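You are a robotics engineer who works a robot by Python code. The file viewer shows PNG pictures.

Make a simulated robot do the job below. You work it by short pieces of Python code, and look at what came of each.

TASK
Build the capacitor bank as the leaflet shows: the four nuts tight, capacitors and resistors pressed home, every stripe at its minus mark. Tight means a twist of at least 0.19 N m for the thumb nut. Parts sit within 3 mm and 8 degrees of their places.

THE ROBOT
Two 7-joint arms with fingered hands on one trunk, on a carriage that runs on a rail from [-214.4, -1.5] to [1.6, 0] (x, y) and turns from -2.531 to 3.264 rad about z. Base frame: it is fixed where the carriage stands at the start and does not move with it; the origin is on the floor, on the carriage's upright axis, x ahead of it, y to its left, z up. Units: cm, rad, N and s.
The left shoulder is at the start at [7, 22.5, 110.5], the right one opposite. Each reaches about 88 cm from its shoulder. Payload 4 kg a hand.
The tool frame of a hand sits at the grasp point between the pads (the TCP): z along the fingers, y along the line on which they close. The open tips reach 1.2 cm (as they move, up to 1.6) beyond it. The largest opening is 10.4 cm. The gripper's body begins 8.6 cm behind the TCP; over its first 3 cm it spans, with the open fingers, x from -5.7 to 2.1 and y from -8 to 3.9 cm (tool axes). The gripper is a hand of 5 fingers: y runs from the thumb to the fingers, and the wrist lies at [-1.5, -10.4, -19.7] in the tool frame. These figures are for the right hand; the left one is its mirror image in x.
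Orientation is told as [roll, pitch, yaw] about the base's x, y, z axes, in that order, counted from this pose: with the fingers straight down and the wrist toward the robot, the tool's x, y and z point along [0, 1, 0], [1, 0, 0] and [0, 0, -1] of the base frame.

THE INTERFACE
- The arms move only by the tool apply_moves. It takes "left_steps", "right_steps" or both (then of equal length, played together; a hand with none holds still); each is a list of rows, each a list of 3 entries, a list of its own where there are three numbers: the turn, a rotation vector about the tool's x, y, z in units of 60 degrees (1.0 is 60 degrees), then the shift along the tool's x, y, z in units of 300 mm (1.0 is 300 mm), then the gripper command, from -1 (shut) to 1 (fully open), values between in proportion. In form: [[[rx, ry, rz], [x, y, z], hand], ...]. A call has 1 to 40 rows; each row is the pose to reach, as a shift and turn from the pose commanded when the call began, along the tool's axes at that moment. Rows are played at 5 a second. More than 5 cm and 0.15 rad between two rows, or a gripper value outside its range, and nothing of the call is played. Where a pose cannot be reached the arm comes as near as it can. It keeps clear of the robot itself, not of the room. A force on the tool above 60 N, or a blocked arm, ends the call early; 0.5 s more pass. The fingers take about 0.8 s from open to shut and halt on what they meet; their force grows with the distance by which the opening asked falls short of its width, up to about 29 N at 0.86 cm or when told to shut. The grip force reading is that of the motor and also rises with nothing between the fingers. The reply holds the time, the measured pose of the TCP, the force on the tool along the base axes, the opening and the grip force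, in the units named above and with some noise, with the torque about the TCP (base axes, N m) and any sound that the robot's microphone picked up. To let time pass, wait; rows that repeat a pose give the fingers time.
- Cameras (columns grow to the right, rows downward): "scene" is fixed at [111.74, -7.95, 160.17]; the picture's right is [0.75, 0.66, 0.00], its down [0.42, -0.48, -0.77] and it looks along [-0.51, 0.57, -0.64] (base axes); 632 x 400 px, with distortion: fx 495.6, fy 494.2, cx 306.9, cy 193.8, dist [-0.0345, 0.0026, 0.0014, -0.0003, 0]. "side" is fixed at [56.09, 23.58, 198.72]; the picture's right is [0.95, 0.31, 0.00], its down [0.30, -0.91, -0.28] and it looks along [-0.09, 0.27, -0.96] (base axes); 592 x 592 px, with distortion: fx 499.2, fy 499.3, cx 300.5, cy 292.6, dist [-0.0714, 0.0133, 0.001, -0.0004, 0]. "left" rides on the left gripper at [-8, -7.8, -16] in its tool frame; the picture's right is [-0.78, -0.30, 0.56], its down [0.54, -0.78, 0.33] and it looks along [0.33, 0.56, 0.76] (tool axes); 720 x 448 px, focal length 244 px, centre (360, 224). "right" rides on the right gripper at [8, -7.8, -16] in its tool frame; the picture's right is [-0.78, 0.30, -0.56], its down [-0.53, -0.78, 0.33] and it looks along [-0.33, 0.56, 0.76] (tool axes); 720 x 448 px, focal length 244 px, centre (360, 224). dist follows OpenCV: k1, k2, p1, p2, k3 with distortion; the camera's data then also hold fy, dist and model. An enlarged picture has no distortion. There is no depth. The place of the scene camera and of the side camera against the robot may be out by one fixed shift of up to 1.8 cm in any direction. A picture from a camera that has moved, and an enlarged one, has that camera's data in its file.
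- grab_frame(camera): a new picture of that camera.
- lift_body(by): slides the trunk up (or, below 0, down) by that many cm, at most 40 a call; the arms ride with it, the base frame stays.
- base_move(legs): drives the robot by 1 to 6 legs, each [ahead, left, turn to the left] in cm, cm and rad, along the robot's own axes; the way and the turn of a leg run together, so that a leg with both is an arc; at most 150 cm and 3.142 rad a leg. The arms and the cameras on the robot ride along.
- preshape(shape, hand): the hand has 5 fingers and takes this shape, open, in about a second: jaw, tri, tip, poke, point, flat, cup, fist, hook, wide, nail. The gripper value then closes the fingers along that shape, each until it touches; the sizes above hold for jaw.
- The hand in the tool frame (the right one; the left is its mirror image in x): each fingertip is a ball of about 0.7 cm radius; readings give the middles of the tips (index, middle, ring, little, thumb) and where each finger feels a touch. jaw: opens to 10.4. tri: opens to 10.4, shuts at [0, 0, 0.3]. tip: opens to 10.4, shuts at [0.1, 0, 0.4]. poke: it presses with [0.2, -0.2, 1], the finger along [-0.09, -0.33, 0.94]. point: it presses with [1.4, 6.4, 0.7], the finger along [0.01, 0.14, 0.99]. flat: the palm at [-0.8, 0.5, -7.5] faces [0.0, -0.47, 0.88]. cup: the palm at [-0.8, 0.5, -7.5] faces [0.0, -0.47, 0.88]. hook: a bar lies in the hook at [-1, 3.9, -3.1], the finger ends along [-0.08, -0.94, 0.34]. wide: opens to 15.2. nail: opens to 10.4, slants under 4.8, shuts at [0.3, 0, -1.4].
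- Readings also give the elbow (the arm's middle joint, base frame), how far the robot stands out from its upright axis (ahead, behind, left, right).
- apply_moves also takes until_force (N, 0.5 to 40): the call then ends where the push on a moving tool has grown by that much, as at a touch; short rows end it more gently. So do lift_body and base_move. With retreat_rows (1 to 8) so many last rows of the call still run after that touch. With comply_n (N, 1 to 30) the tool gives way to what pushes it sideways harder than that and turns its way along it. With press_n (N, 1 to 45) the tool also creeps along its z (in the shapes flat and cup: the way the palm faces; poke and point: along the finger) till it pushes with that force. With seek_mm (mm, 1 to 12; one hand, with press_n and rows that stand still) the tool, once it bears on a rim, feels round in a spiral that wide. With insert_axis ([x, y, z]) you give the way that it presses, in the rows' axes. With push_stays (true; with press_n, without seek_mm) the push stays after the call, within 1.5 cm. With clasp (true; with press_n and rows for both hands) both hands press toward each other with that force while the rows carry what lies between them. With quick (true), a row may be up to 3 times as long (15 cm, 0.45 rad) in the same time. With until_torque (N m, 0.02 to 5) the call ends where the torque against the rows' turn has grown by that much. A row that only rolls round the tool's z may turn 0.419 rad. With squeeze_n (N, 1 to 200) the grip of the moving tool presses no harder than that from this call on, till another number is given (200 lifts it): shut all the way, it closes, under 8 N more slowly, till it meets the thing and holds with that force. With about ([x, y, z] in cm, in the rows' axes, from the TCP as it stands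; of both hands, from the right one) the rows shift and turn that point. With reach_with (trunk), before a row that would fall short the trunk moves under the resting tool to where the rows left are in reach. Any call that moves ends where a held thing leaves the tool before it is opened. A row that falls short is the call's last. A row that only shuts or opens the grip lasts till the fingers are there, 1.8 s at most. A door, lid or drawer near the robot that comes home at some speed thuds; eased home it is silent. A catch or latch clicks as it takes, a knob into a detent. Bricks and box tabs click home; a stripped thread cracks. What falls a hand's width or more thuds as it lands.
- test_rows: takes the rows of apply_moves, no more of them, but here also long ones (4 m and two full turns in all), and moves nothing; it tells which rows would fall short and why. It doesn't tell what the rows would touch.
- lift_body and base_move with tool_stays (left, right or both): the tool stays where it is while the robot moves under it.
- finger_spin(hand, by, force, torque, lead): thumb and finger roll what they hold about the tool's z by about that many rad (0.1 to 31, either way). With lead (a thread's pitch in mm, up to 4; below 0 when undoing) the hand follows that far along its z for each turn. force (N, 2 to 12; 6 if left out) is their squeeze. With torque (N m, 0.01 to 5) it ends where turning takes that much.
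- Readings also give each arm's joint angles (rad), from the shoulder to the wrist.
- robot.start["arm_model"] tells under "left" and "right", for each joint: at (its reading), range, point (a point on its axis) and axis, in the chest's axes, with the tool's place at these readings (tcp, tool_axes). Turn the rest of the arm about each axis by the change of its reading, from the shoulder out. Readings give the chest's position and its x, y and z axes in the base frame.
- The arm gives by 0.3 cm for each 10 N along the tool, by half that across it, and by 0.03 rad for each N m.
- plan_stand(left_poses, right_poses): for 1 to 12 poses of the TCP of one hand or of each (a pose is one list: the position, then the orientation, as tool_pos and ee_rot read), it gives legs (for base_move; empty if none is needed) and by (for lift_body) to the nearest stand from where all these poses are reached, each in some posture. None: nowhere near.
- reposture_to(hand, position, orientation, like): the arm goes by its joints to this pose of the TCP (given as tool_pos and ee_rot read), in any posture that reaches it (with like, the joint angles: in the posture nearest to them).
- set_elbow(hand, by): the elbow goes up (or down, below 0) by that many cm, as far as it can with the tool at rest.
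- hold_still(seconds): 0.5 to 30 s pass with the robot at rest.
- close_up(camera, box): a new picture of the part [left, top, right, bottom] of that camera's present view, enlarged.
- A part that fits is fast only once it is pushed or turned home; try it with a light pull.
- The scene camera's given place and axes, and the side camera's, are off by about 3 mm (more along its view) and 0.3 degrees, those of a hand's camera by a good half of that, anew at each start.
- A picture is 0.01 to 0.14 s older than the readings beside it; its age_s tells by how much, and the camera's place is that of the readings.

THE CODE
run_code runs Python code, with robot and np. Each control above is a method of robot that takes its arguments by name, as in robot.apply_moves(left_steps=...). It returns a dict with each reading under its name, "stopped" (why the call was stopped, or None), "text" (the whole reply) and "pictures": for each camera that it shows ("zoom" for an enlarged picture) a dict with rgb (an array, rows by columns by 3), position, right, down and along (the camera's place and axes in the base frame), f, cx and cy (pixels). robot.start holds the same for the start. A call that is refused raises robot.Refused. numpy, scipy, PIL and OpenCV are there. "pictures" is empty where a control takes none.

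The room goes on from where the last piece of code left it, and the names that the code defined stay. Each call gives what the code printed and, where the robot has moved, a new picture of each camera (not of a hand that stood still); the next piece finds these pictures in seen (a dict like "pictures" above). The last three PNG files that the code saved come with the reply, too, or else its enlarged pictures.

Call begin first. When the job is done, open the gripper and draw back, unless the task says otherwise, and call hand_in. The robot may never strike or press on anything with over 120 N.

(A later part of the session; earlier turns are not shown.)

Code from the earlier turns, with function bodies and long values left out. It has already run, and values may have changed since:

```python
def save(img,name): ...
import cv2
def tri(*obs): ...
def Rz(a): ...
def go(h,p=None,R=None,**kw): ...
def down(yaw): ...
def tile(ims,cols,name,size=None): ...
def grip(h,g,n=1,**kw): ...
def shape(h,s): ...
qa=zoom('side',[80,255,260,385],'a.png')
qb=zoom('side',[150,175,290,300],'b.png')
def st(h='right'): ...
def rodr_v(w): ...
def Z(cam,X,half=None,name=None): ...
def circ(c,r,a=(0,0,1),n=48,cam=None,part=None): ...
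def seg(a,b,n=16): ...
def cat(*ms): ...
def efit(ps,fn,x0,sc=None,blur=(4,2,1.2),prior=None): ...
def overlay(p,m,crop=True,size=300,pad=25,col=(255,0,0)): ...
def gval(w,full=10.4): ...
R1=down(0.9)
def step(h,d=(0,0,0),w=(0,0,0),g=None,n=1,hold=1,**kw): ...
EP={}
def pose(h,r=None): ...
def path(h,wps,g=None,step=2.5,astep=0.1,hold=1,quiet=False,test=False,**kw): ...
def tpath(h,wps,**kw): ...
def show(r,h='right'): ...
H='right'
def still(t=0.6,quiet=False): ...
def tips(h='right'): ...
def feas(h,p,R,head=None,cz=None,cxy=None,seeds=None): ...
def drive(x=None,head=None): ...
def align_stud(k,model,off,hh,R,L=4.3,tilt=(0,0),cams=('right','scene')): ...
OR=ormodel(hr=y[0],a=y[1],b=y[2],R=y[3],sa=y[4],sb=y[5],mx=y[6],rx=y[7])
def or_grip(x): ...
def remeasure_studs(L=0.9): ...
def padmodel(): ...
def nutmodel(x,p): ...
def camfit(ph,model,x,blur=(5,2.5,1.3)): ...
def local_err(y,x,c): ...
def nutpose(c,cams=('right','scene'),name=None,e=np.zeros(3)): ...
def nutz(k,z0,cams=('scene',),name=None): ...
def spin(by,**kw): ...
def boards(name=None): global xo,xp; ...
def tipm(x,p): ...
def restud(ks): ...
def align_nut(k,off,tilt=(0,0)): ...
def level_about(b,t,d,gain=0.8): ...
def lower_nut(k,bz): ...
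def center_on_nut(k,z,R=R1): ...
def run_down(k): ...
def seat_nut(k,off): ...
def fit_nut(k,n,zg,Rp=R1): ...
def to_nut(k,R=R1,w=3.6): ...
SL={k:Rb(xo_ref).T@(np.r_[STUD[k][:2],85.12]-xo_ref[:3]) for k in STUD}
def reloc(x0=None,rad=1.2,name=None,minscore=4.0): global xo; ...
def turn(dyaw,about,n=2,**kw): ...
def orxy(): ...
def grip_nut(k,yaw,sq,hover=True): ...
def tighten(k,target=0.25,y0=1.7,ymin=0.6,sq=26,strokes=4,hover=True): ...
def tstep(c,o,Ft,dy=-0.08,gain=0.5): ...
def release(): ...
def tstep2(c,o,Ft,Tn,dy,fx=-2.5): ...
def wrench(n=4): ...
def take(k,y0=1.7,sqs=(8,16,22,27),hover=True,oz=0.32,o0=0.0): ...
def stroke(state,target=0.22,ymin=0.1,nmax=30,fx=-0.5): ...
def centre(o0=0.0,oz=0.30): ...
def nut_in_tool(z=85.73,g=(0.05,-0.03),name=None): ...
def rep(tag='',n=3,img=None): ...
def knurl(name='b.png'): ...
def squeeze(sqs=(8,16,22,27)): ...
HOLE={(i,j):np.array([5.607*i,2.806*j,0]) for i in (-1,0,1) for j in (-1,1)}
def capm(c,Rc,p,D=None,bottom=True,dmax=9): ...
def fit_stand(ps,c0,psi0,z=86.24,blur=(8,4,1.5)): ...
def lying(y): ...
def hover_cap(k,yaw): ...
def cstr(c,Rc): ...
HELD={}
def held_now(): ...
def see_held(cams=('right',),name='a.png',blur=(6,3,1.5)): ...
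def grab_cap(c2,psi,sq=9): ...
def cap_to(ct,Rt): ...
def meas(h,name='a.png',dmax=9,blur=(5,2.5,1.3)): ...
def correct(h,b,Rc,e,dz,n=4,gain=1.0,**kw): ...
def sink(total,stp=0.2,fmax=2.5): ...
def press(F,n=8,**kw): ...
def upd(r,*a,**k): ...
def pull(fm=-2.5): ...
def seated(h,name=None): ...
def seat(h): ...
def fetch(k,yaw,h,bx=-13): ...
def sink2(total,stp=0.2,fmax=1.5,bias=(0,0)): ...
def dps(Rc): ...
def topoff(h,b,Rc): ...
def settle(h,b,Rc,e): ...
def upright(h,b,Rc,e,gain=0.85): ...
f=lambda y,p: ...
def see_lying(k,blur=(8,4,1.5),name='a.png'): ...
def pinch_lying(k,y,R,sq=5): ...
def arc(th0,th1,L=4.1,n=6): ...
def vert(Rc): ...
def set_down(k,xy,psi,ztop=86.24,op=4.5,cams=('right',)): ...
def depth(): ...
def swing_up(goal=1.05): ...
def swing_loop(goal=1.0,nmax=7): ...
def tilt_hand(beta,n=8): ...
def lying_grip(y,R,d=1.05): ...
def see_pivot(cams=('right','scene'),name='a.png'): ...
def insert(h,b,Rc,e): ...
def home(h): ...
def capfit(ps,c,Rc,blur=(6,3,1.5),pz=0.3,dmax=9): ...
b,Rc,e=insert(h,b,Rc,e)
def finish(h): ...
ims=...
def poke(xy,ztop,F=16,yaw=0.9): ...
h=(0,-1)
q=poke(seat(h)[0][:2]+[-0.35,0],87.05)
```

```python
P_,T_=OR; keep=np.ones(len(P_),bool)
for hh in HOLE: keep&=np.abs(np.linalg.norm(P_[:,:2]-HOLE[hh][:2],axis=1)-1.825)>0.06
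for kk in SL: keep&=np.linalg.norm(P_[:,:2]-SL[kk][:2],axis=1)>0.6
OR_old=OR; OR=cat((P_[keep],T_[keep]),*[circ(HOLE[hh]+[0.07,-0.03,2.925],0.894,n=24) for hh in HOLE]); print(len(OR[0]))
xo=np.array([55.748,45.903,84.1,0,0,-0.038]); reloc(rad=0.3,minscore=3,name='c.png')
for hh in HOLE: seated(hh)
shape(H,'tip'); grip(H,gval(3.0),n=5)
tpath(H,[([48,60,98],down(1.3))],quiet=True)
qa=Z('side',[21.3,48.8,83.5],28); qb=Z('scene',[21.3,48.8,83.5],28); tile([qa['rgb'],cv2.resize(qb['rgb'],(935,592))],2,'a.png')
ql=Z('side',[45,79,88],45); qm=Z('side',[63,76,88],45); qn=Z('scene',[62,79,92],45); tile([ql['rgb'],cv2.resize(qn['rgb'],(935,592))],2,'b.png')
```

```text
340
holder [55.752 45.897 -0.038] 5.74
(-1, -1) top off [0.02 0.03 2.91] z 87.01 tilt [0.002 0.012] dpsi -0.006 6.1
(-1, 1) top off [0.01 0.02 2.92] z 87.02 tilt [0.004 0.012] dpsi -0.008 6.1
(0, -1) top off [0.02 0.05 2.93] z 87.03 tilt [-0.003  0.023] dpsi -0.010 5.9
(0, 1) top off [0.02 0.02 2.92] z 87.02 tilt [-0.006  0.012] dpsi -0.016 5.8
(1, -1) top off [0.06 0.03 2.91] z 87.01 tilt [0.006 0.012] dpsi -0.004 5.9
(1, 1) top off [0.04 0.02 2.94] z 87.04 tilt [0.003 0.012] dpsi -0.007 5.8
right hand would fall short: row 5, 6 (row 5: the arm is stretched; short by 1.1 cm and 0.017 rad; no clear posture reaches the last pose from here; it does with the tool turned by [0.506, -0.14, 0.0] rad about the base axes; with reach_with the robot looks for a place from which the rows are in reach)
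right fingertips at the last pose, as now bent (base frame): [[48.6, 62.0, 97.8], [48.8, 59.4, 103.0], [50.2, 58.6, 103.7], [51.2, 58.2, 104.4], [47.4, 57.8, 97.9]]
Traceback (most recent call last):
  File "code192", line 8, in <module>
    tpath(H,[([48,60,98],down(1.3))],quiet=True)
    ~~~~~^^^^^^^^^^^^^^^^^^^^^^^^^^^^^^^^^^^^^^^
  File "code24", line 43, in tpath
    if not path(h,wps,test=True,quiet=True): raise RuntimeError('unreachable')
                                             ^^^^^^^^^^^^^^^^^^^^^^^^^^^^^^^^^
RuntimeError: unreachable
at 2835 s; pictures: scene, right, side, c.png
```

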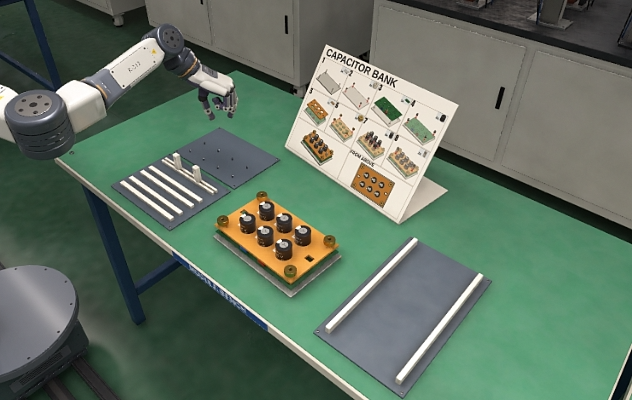

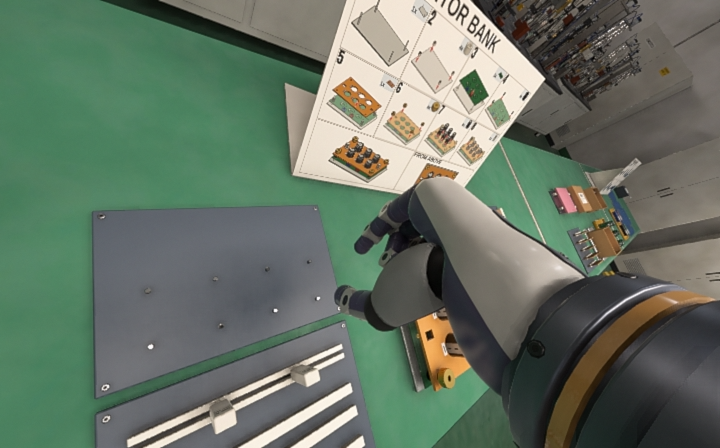

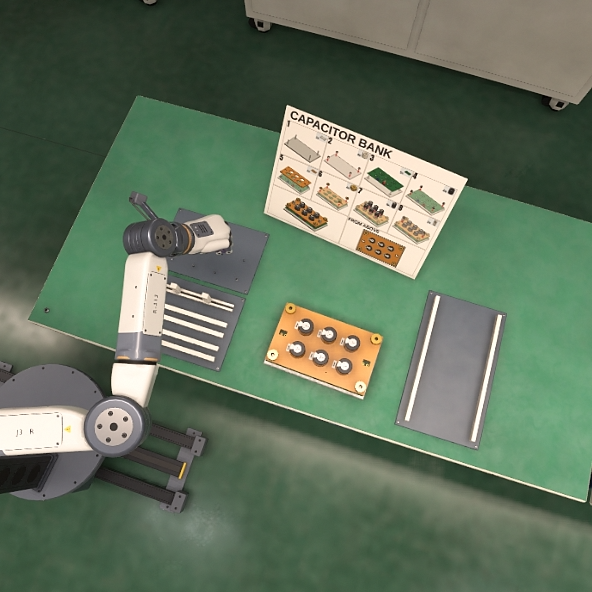

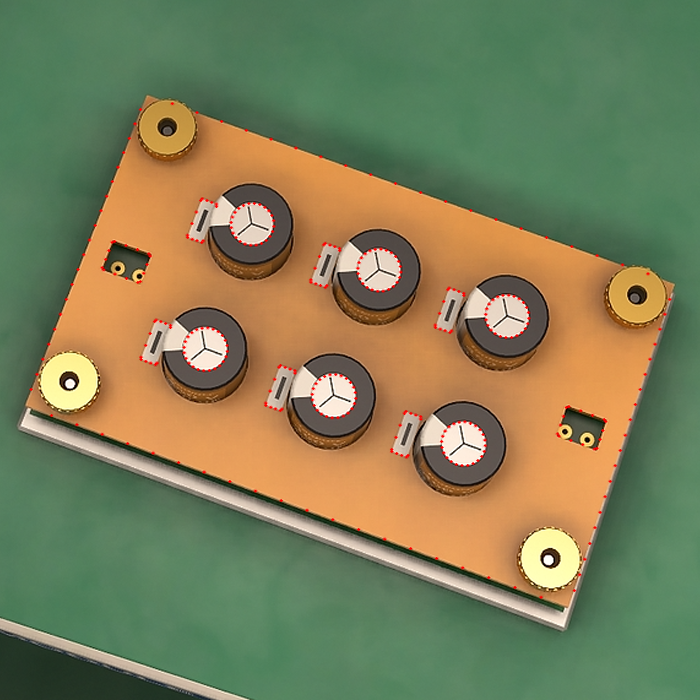

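```python
qa=Z('side',[21.3,48.8,83.5],28); qb=Z('scene',[21.3,48.8,83.5],28); tile([qa['rgb'],cv2.resize(qb['rgb'],(935,592))],2,'a.png')
i1=robot.close_up(camera='right',box=[325,130,395,190])['pictures']['zoom']['rgb']; i2=robot.close_up(camera='right',box=[455,105,515,165])['pictures']['zoom']['rgb']
i3=robot.close_up(camera='scene',box=[385,140,435,190])['pictures']['zoom']['rgb']; i4=robot.close_up(camera='scene',box=[295,125,345,175])['pictures']['zoom']['rgb']
i5=robot.close_up(camera='side',box=[390,210,435,255])['pictures']['zoom']['rgb']; i6=robot.close_up(camera='side',box=[280,190,332,242])['pictures']['zoom']['rgb']
tile([i5,i6,i3,i4],2,'b.png')
```

```text
at 2835 s; pictures: a.png, b.png
```

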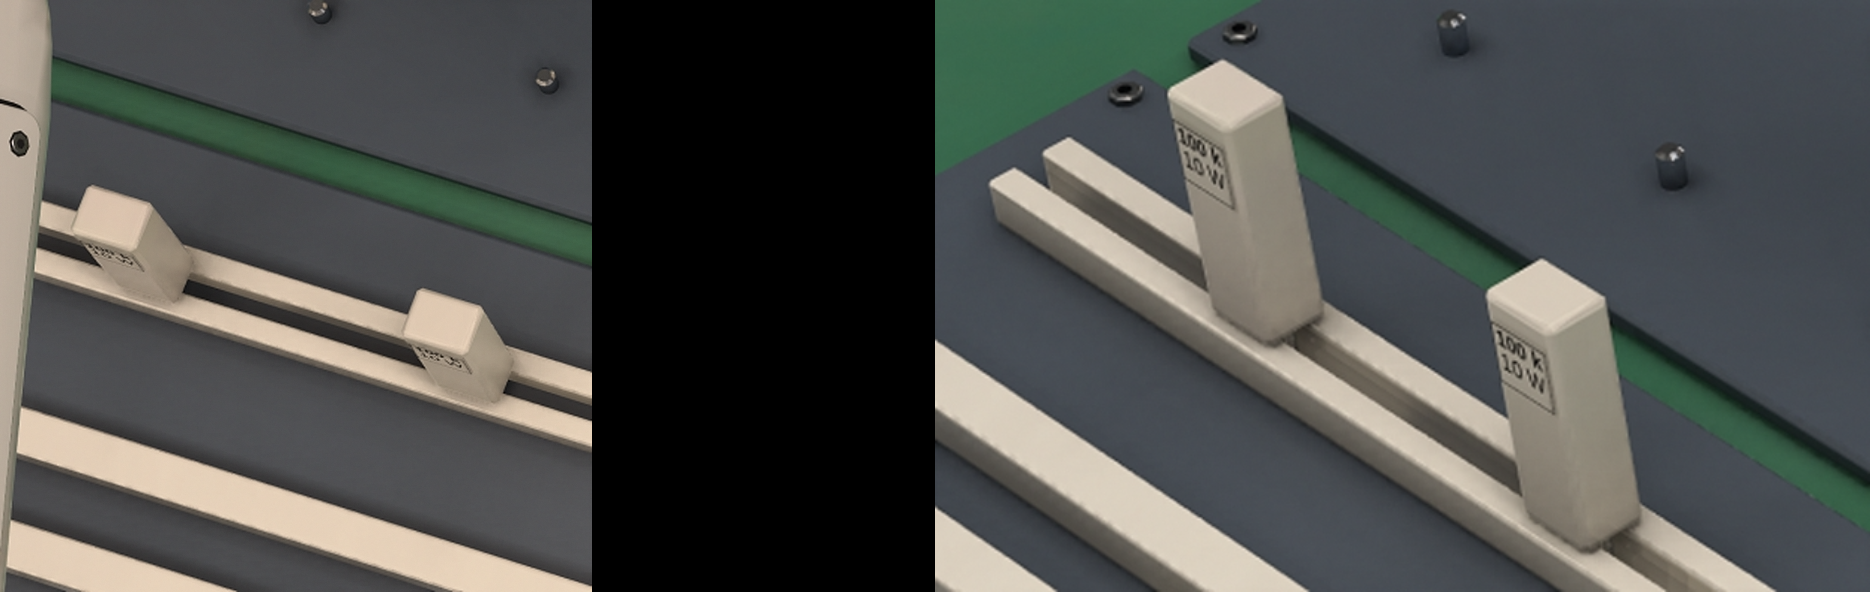

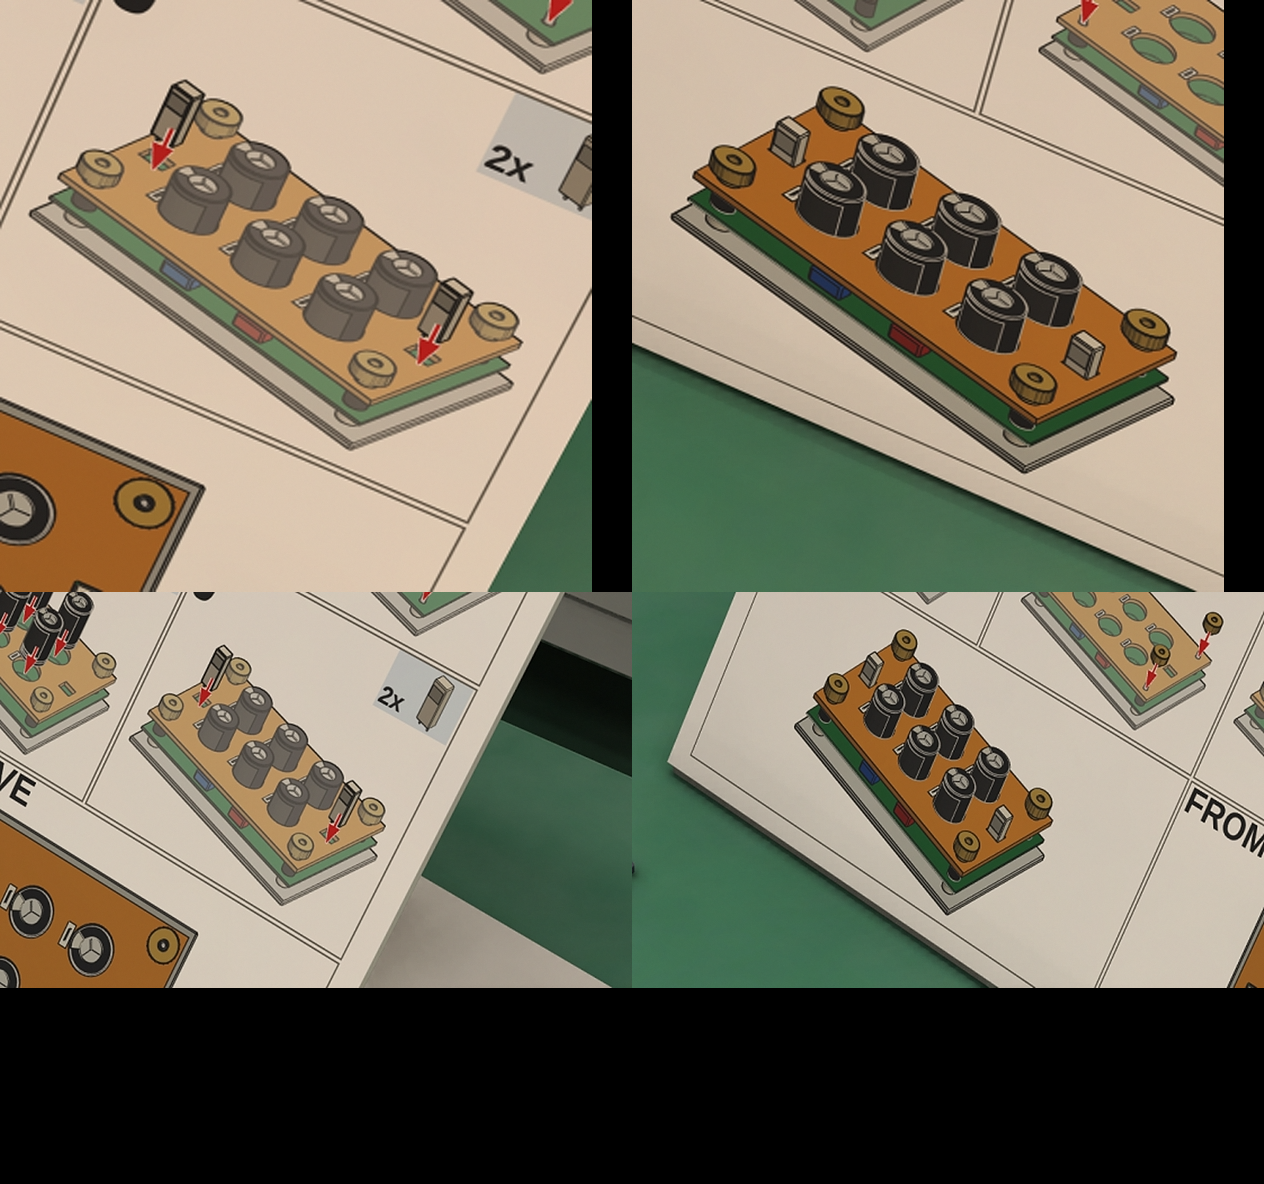

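```python
RD=np.array([1.55,1.15,4.4])
def resm(c,Rc,p,D=None,dmax=9,ch=0.028):
    D=RD if D is None else D; c=np.array(c,float); v=Rc.T@(p['position']-c); hx,hy,hh=D[0]/2,D[1]/2,min(D[2],dmax); ms=[]
    fx={s:s*v[0]>hx for s in(1,-1)}; fy={s:s*v[1]>hy for s in(1,-1)}; W=lambda *a:c+Rc@np.array(a)
    for sx in(1,-1):
        for sy in(1,-1):
            if fx[sx]!=fy[sy]: ms.append(seg(W(sx*(hx-ch),sy*(hy-ch),-0.2),W(sx*(hx-ch),sy*(hy-ch),-hh+0.2),24))
    for s in(1,-1):
        n=10 if not fx[s] else 4; ms.append(seg(W(s*(hx-ch),-hy+0.15,-ch),W(s*(hx-ch),hy-0.15,-ch),n))
        n=12 if not fy[s] else 4; ms.append(seg(W(-hx+0.15,s*(hy-ch),-ch),W(hx-0.15,s*(hy-ch),-ch),n))
        if dmax>D[2]:
            if fx[s]: ms.append(seg(W(s*(hx-ch),-hy+0.15,-hh+ch),W(s*(hx-ch),hy-0.15,-hh+ch),10))
            if fy[s]: ms.append(seg(W(-hx+0.15,s*(hy-ch),-hh+ch),W(hx-0.15,s*(hy-ch),-hh+ch),12))
    return cat(*ms)
RES={}; ims=[]; sc_=qb['rgb'].shape[1]/935
for k,ua,ub in ((0,(112,215),(1226-935,92)),(1,(443,318),(1546-935,293))):
    c=tri((qa,ua),(qb,np.array(ub)*sc_)); print(c); c=c[0]
    f=lambda y,p:resm(y[:3],Rz(y[3]),p,y[4:7]); y,s=efit([qa,qb],f,[*c,0,1.55,1.15,4.4],sc=[.05]*7,blur=(5,2.5,1.3)); print(k,y,s); RES[k]=y; ims+=[overlay(q,f(y,q),size=400) for q in (qa,qb)]
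tile(ims,4,'a.png')
```

```text
(array([17.276, 48.768, 85.523]), [0.006, 0.006])
0 [17.271 48.718 85.597  0.015  1.541  1.188  4.457] 4.501649157760703
(array([25.256, 48.835, 85.462]), [0.015, 0.015])
1 [25.263 48.786 85.568  0.018  1.55   1.173  4.507] 4.619016082715996
at 2835 s; pictures: a.png
```

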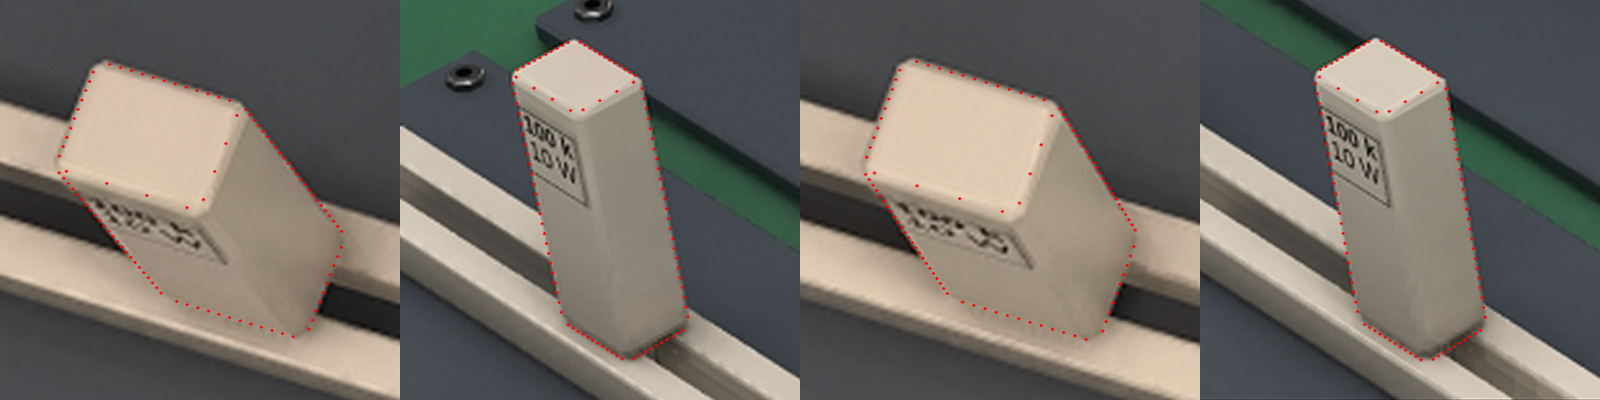

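```python
import inspect
print(RES, RD, xo); print(pose(H))
```

```text
{0: array([17.271, 48.718, 85.597,  0.015,  1.541,  1.188,  4.457]), 1: array([25.263, 48.786, 85.568,  0.018,  1.55 ,  1.173,  4.507])} [1.55 1.15 4.4 ] [55.739 45.91  84.1    0.     0.    -0.038]
(array([26.179, 57.84 , 96.921]), array([[-0.782,  0.623,  0.   ],
       [ 0.623,  0.782,  0.002],
       [ 0.001,  0.002, -1.   ]]))
at 2835 s; pictures: none, as the robot has not moved
```

```python
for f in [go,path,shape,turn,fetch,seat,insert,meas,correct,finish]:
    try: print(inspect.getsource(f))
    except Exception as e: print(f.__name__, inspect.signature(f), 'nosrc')
RD=[1.545,1.18,4.48]
a=Z('scene',[21,48.7,83],45); b=Z('side',[21,48.7,83],49); c=Z('scene',xo[:3],70); d=Z('side',xo[:3],66)
ims=[cv2.resize(p['rgb'],(600,600)) for p in(a,b,c,d)]
tile(ims,2,'a.png')
for bx in(-32,-27,-22,-17,-12,-5,-2,1):
    print(bx,[ (lambda o:o[0] if o else None)(feas(H,p,down(1.57),1.5,118.5,(bx,0))) for p in([17.3,48.7,85],[25.3,48.8,85],[25.3,48.8,94],[45.5,46.3,86],[45.5,46.3,94],[66,45.5,86],[66,45.5,94])])
```

```text
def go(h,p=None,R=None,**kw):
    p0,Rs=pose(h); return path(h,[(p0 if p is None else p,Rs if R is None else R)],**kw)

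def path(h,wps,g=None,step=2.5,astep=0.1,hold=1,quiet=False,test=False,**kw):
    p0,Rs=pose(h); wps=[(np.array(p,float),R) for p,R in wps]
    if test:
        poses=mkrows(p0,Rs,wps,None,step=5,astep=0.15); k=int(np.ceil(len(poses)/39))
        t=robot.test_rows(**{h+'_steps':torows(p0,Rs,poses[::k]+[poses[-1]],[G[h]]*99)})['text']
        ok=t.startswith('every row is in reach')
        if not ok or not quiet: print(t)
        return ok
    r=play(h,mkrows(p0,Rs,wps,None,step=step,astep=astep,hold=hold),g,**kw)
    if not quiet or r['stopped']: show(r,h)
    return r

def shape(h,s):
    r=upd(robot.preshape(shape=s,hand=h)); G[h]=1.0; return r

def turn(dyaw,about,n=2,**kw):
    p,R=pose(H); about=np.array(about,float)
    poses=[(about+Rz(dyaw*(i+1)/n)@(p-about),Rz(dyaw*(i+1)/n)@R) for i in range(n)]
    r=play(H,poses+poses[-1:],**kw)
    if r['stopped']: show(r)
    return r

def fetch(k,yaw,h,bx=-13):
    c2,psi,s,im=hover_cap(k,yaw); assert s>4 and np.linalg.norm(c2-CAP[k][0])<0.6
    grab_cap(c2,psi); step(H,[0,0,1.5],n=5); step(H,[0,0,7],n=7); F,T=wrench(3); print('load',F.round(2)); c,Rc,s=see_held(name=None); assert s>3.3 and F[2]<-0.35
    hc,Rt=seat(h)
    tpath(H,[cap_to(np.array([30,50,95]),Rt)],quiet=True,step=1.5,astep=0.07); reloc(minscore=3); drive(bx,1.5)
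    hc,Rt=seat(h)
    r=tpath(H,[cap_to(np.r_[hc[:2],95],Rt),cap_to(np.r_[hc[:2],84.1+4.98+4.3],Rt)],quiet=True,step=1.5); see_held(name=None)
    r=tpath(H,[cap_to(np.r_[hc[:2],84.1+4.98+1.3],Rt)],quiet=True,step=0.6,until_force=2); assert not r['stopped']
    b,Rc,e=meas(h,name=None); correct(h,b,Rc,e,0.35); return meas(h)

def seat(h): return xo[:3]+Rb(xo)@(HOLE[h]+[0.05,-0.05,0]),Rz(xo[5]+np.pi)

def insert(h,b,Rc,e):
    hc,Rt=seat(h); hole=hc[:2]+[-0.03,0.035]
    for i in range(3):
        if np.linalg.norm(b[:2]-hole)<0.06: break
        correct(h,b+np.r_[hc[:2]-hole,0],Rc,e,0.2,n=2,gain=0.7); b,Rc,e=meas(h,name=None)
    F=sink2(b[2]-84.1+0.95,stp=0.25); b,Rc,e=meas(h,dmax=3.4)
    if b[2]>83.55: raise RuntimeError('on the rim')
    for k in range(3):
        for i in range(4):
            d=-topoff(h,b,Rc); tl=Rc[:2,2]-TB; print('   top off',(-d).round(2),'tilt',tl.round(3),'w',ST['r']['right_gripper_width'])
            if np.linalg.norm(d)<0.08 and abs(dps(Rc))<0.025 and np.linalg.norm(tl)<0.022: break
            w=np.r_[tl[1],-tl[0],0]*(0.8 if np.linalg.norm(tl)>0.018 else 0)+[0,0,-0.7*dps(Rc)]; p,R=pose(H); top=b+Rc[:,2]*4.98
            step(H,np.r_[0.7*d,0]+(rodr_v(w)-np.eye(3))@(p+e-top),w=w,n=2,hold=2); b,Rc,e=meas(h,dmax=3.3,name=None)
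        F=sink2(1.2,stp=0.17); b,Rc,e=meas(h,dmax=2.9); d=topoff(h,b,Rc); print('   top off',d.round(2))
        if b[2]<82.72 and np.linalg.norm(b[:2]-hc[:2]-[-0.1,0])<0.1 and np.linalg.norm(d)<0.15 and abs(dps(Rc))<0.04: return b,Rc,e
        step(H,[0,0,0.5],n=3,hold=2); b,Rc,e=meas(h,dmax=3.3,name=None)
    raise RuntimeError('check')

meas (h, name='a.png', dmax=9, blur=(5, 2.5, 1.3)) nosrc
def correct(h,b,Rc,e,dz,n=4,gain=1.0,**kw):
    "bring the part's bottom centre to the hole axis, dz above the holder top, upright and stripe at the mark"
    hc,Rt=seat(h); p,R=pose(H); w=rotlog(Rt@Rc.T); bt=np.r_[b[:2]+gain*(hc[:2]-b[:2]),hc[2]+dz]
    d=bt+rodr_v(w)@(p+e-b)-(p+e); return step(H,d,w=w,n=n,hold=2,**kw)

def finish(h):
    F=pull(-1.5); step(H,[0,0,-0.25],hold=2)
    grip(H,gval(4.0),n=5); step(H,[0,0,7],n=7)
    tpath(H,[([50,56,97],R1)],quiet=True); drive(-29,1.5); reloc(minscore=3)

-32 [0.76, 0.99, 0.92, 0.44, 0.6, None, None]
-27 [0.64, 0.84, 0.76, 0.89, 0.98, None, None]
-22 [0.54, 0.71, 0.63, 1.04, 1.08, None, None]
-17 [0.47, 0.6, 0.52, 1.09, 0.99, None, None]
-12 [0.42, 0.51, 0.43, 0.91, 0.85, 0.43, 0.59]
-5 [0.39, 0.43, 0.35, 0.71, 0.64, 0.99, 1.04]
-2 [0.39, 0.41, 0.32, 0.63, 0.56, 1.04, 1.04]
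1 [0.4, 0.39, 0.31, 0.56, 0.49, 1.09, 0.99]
at 2835 s; pictures: a.png
```

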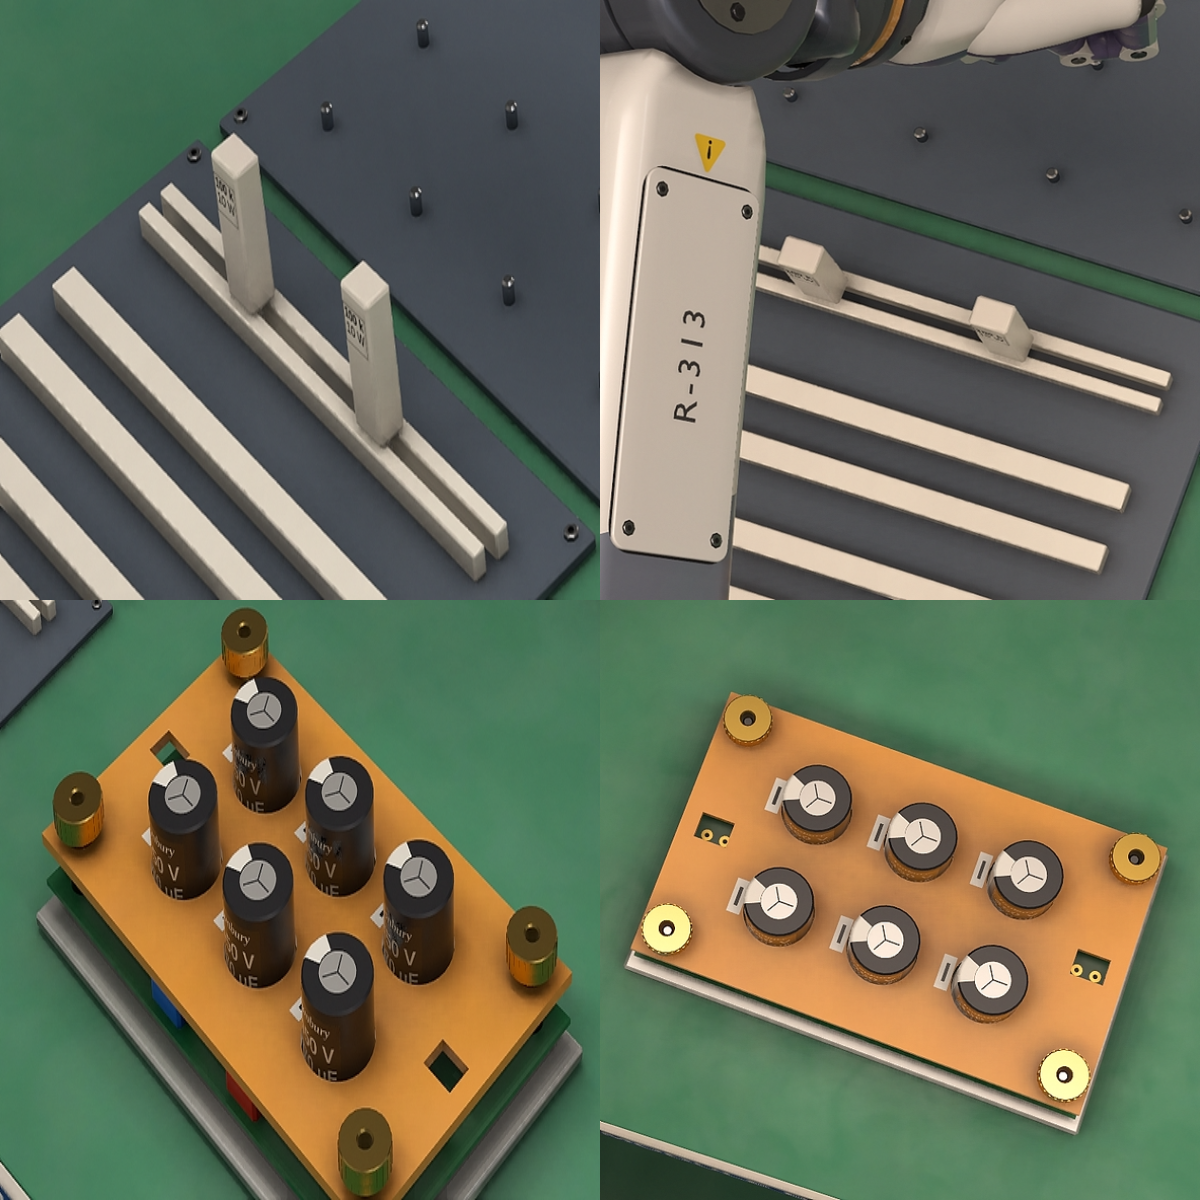

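```python
k=1; RR=down(np.pi/2+0.016)
r=tpath(H,[([RES[k][0],RES[k][1],95],RR),([RES[k][0],RES[k][1],88.5],RR)],step=1.5,astep=0.08)
print(tips())
ph=Z('right',RES[k][:3]-[0,0,1.5],50); ps=Z('scene',RES[k][:3],45)
m=resm(RES[k][:3],Rz(RES[k][3]),ph); m2=resm(RES[k][:3],Rz(RES[k][3]),ps)
tile([overlay(ph,m,size=600,pad=120),overlay(ps,m2,size=600,pad=120)],2,'a.png')
```

```text
t=2838.7 right p=[25.23 48.77 88.47] rpy=[-0.008 -0.003  1.589] F=[-0.2, -0.7, 0.4] T=[0.04, -0.02, -0.01] w=2.95 gf=0.0
[[-0.06  2.11  0.39]
 [-0.94 -0.38 -4.72]
 [-2.45 -0.7  -5.43]
 [-3.62 -0.73 -6.19]
 [ 0.01 -2.33  0.23]]
at 2839 s; pictures: scene, right, side, a.png
```

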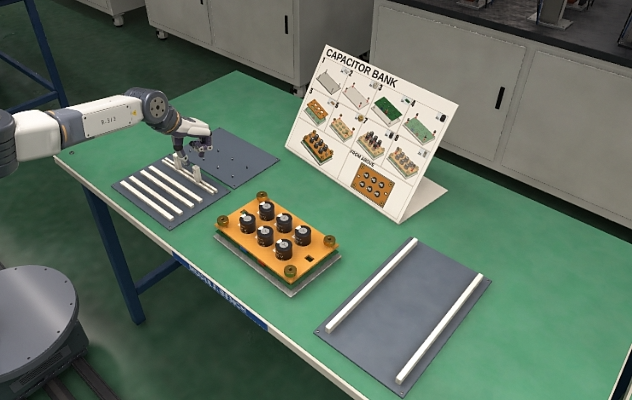

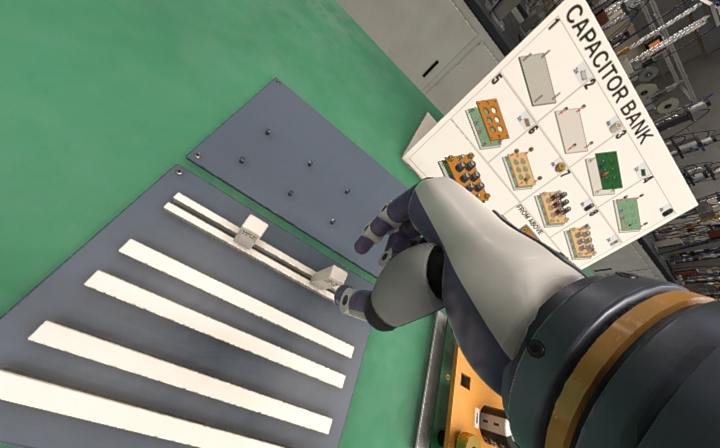

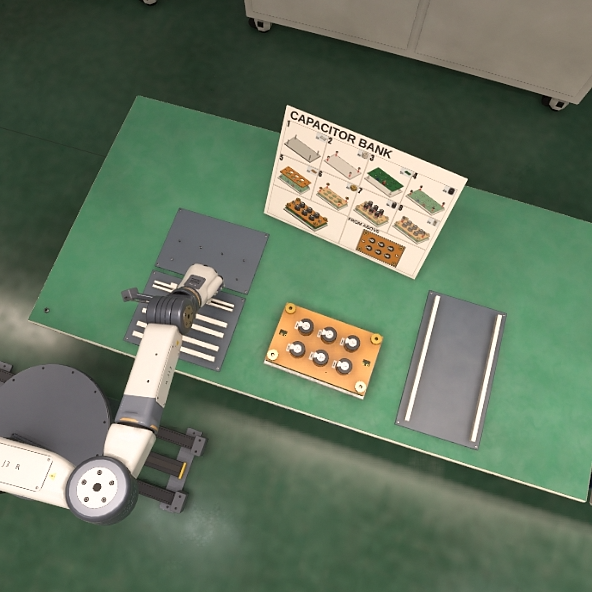

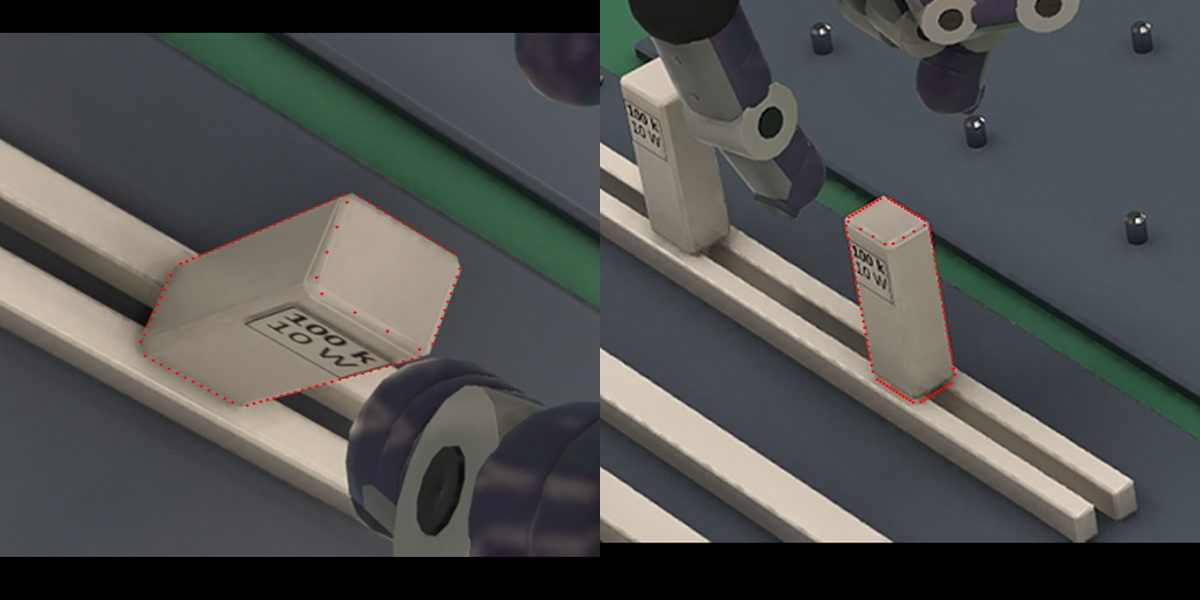

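```python
def rfit(ps,c,Rc,blur=(5,2.5,1.3),dmax=9,free=(1,1,1,1,1,1),pw=0.02):
    fr=np.array(free,bool)
    def full(y):
        z=np.zeros(6); z[fr]=y; return z
    def f(y,p):
        z=full(y); return resm(c+z[:3],rodr_v(z[3:])@Rc,p,dmax=dmax)
    y,s=efit(ps,f,np.zeros(fr.sum()),sc=np.array([.06,.06,.06,.02,.02,.03])[fr],blur=blur,prior=lambda y:pw*np.sum((full(y)/[.2,.2,.2,.06,.06,.08])**2))
    z=full(y); return c+z[:3],rodr_v(z[3:])@Rc,s,[overlay(p,f(y,p),size=500,pad=90) for p in ps]
def rstr(c,Rc): return 'top %s tilt %s yaw %.3f'%(c.round(2),Rc[:2,2].round(3),np.arctan2(Rc[1,0],Rc[0,0]))
c0=RES[k][:3].copy(); R0=Rz(RES[k][3])
r=go(H,c0+[0,0.05,-0.8],RR,step=0.4,until_force=2)
wrench(1)
ph=Z('right',c0-[0,0,1.5],50); ps=Z('scene',c0-[0,0,1],30)
c1,R1_,s,ims=rfit([ph],c0,R0,free=(1,1,1,0,0,0)); print(rstr(c1,R1_),s); p,R=pose(H); print('in tool',R.T@(c1-p))
tile(ims+[overlay(ps,resm(c0,R0,ps),size=500,pad=120)],2,'a.png'); print(tips())
```

```text
t=2841.1 right p=[25.2  48.79 84.79] rpy=[0.005 0.    1.59 ] F=[0.4, 0.1, -0.1] T=[-0.01, -0.06, 0.0] w=2.95 gf=0.0
top [25.24 48.72 85.69] tilt [0. 0.] yaw 0.018 1.8937835944576038
in tool [-0.068 -0.033  0.899]
[[-0.06  2.11  0.39]
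 [-0.94 -0.38 -4.72]
 [-2.45 -0.7  -5.43]
 [-3.62 -0.73 -6.19]
 [ 0.01 -2.33  0.23]]
at 2842 s; pictures: scene, right, side, a.png
```

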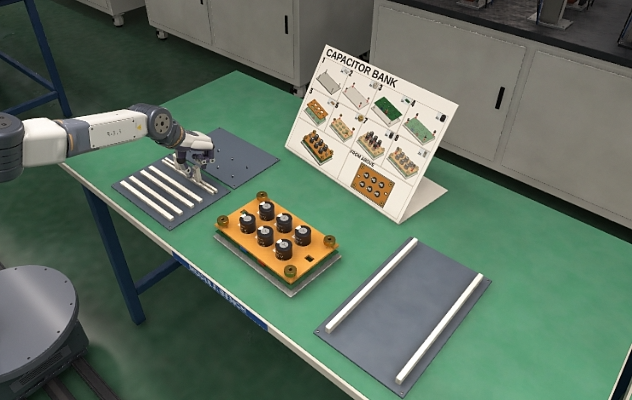

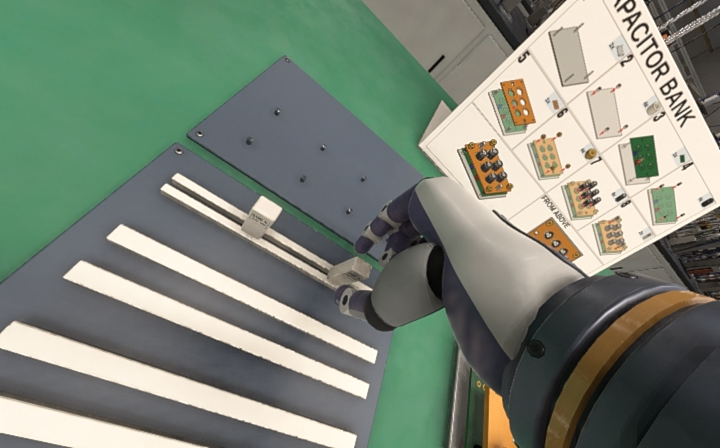

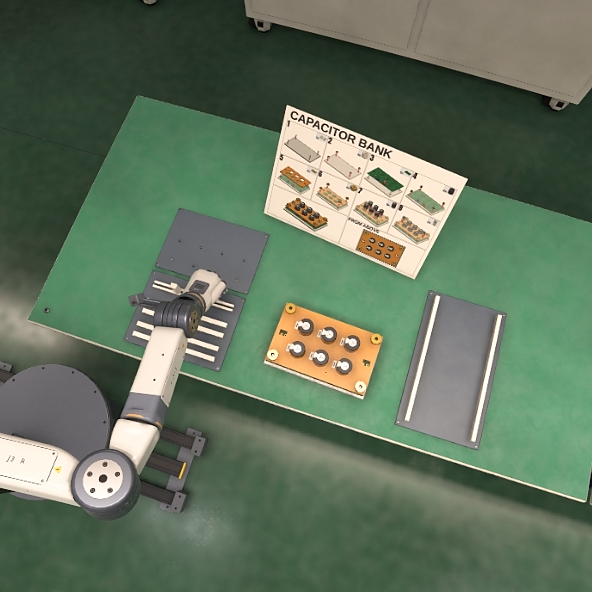

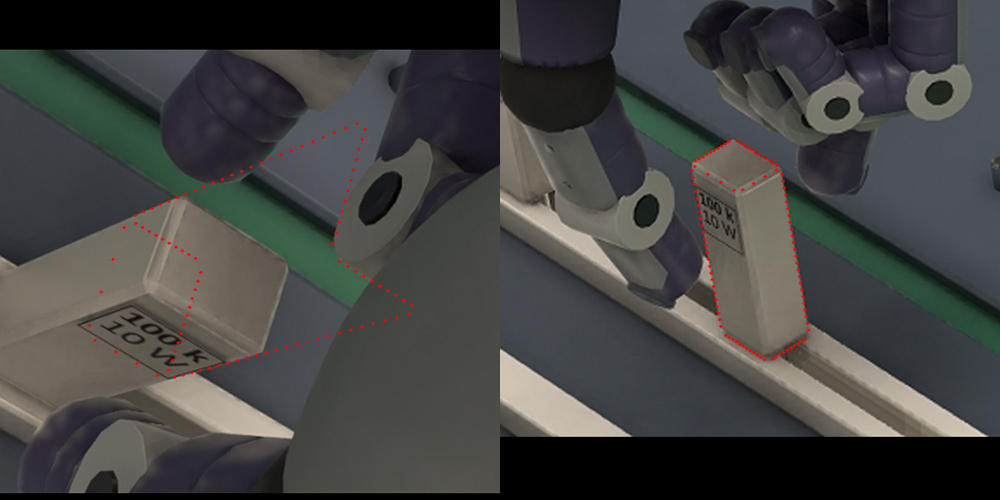

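```python
import types,dis
used={}
def names(co):
    s=set(i.argval for i in dis.get_instructions(co) if i.opname in('LOAD_GLOBAL','LOAD_NAME'))
    for c_ in co.co_consts:
        if isinstance(c_,types.CodeType): s|=names(c_)
    return s
for n_,f_ in list(globals().items()):
    if isinstance(f_,types.FunctionType) and f_.__globals__ is globals():
        for g_ in names(f_.__code__):
            if g_ in globals() and not callable(globals()[g_]) and not isinstance(globals()[g_],types.ModuleType): used.setdefault(g_,[]).append(n_)
for g_ in sorted(used): print(g_,used[g_][:8])
print(EP)
```

```text
AM ['fk_chest']
CAMT ['camnow', 'f']
CAP ['hover_cap', 'set_down', 'fetch']
CC ['fix']
CD ['capm']
EP ['pose', 'reset_ep', 'spin', 'press', '_upd']
EST ['observe', 'BA']
FC ['Z']
G ['path', 'grip', 'shape', 'safe_go', 'step', 'play', 'spin', 'press']
GO ['hover_cap', 'grab_cap']
H ['pick_tube', 'inhand', 'align_stud', 'over_stud', 'drop_on', 'moveobj', 'tipsB', 'align_nut']
HEARD ['upd', 'home']
HELD ['held_now', 'see_held', 'grab_cap', 'cap_to', 'meas', 'pinch_lying', 'see_pivot', 'arc']
HOLE ['seat']
KN ['rep', 'knurl']
LM ['match', 'observe']
LY ['see_lying']
MM ['camnow', 'fix', 'f']
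MOD ['fk', 'ik', 'feas']
NU ['fit_nut']
NX ['tighten', 'grip_nut', 'tstep']
OBS ['observe', 'BA']
OR ['orxy', 'align_nut', 'boards', 'center_on_nut', 'reloc', 'meas']
PADS ['boards']
R0 ['rpy2R', 'R2rpy']
R1 ['place_black', 'fit_nut', 'finish']
RD ['resm']
S0 ['zat', 'observe']
SL ['reloc']
SS ['herr']
ST ['chest', 'observe', 'st', 'rawpose', 'tips', 'bxy', 'tighten', 'grip_nut']
STUD ['align_stud', 'over_stud', 'remeasure_studs', 'align_nut', 'nutz', 'restud', 'seat_nut', 'center_on_nut']
TB ['insert']
TM ['camnow', 'fix', 'f']
TPL ['match']
keys ['BA']
robot ['zoom', 'path', 'grab', 'grip', 'shape', 'safe_go', 'step', 'play']
ts ['BA']
xo ['orxy', 'align_nut', 'boards', 'center_on_nut', 'reloc', 'tighten', 'seat', 'meas']
xp ['boards']
{'left': (array([-64.71,  36.12, 120.46]), array([[ 0.045, -0.999,  0.005],
       [ 0.999,  0.045,  0.002],
       [-0.002,  0.005,  1.   ]]), 1), 'right': (array([25.202, 48.788, 84.791]), array([[-0.036, -0.999,  0.005],
       [ 0.999, -0.036,  0.   ],
       [ 0.   ,  0.005,  1.   ]]), 1)}
at 2842 s; pictures: none, as the robot has not moved
```

```python
R0=np.array([[0.,1,0],[1,0,0],[0,0,-1]]); EP.clear()
print(down(0.9).round(3), pose(H), pose('left'), R1.round(2))
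wrench(1)
Rk=Rz(RES[k][3])
ph=Z('right',c0-[0,0,1.5],50)
c1,Rk1,s,ims=rfit([ph],c0,Rk,free=(1,1,1,0,0,0)); print(rstr(c1,Rk1),s); p,R=pose(H); print('in tool',R.T@(c1-p))
tile(ims,1,'a.png')
```

```text
[[-0.783  0.622  0.   ]
 [ 0.622  0.783  0.   ]
 [ 0.     0.    -1.   ]] (array([25.22, 48.77, 84.8 ]), array([[-1.   , -0.017, -0.005],
       [-0.017,  1.   , -0.   ],
       [ 0.005,  0.   , -1.   ]])) (array([-64.71,  36.12, 120.46]), array([[-0.998,  0.063, -0.005],
       [ 0.063,  0.998, -0.002],
       [ 0.005, -0.002, -1.   ]])) [[-0.78  0.62  0.  ]
 [ 0.62  0.78  0.  ]
 [ 0.    0.   -1.  ]]
top [25.24 48.66 85.6 ] tilt [0. 0.] yaw 0.018 3.4928934772712985
in tool [-0.015 -0.099 -0.802]
at 2842 s; pictures: scene, side, a.png
```

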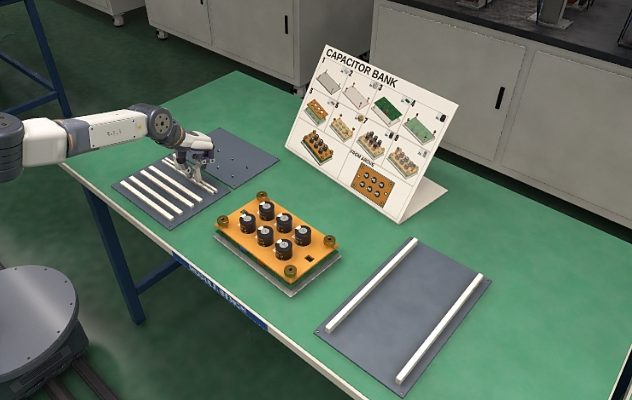

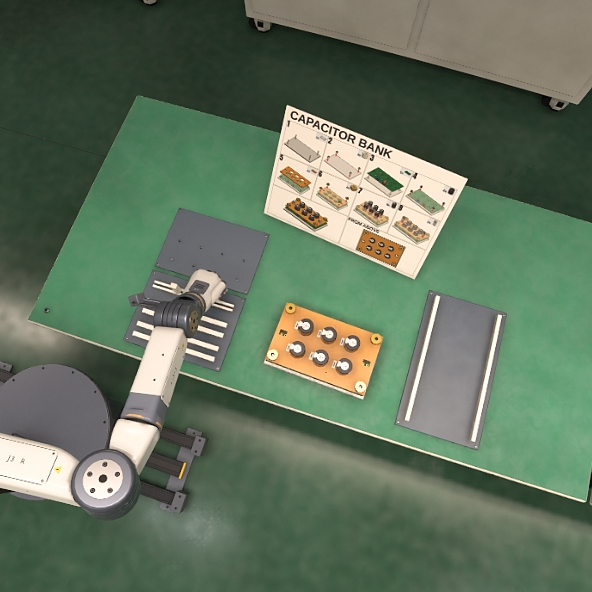

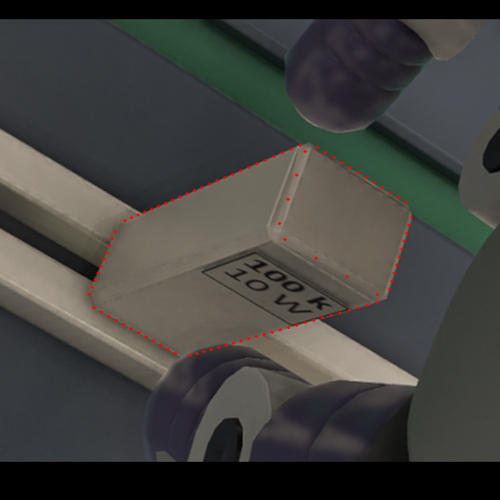

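```python
r=grip(H,gval(1.9),n=4); print(tips()[[0,4]], r['right_gripper_width'])
r=grip(H,-1,n=5,squeeze_n=8); show(r); print(tips()[[0,4]])
ph=Z('right',c0-[0,0,1.5],50); ps=Z('scene',c0-[0,0,1.5],25)
c1,Rk1,s,ims=rfit([ph,ps],c1,Rk); print(rstr(c1,Rk1),s); p,R=pose(H); HELD['o']=R.T@(c1-p); HELD['R']=R.T@Rk1; print('in tool',HELD['o'])
tile(ims,2,'a.png')
```

```text
[[-0.01  1.61  0.43]
 [ 0.02 -1.7   0.33]] 1.82
t=2845.1 right p=[25.22 48.77 84.8 ] rpy=[0.005 0.    1.588] F=[-0.03, -0.12, 0.17] T=[-0.01, 0.03, -0.05] w=0.91 gf=7.8
   right_touch: [[0.14, 0.67, 0.31], -, -, -, [-0.02, -0.53, 0.26]]
[[ 0.03  1.09  0.45]
 [ 0.03 -1.11  0.29]]
top [25.28 49.05 85.57] tilt [0.007 0.056] yaw 0.055 2.900549418692935
in tool [-0.065  0.288 -0.772]
at 2845 s; pictures: scene, right, side, a.png
```

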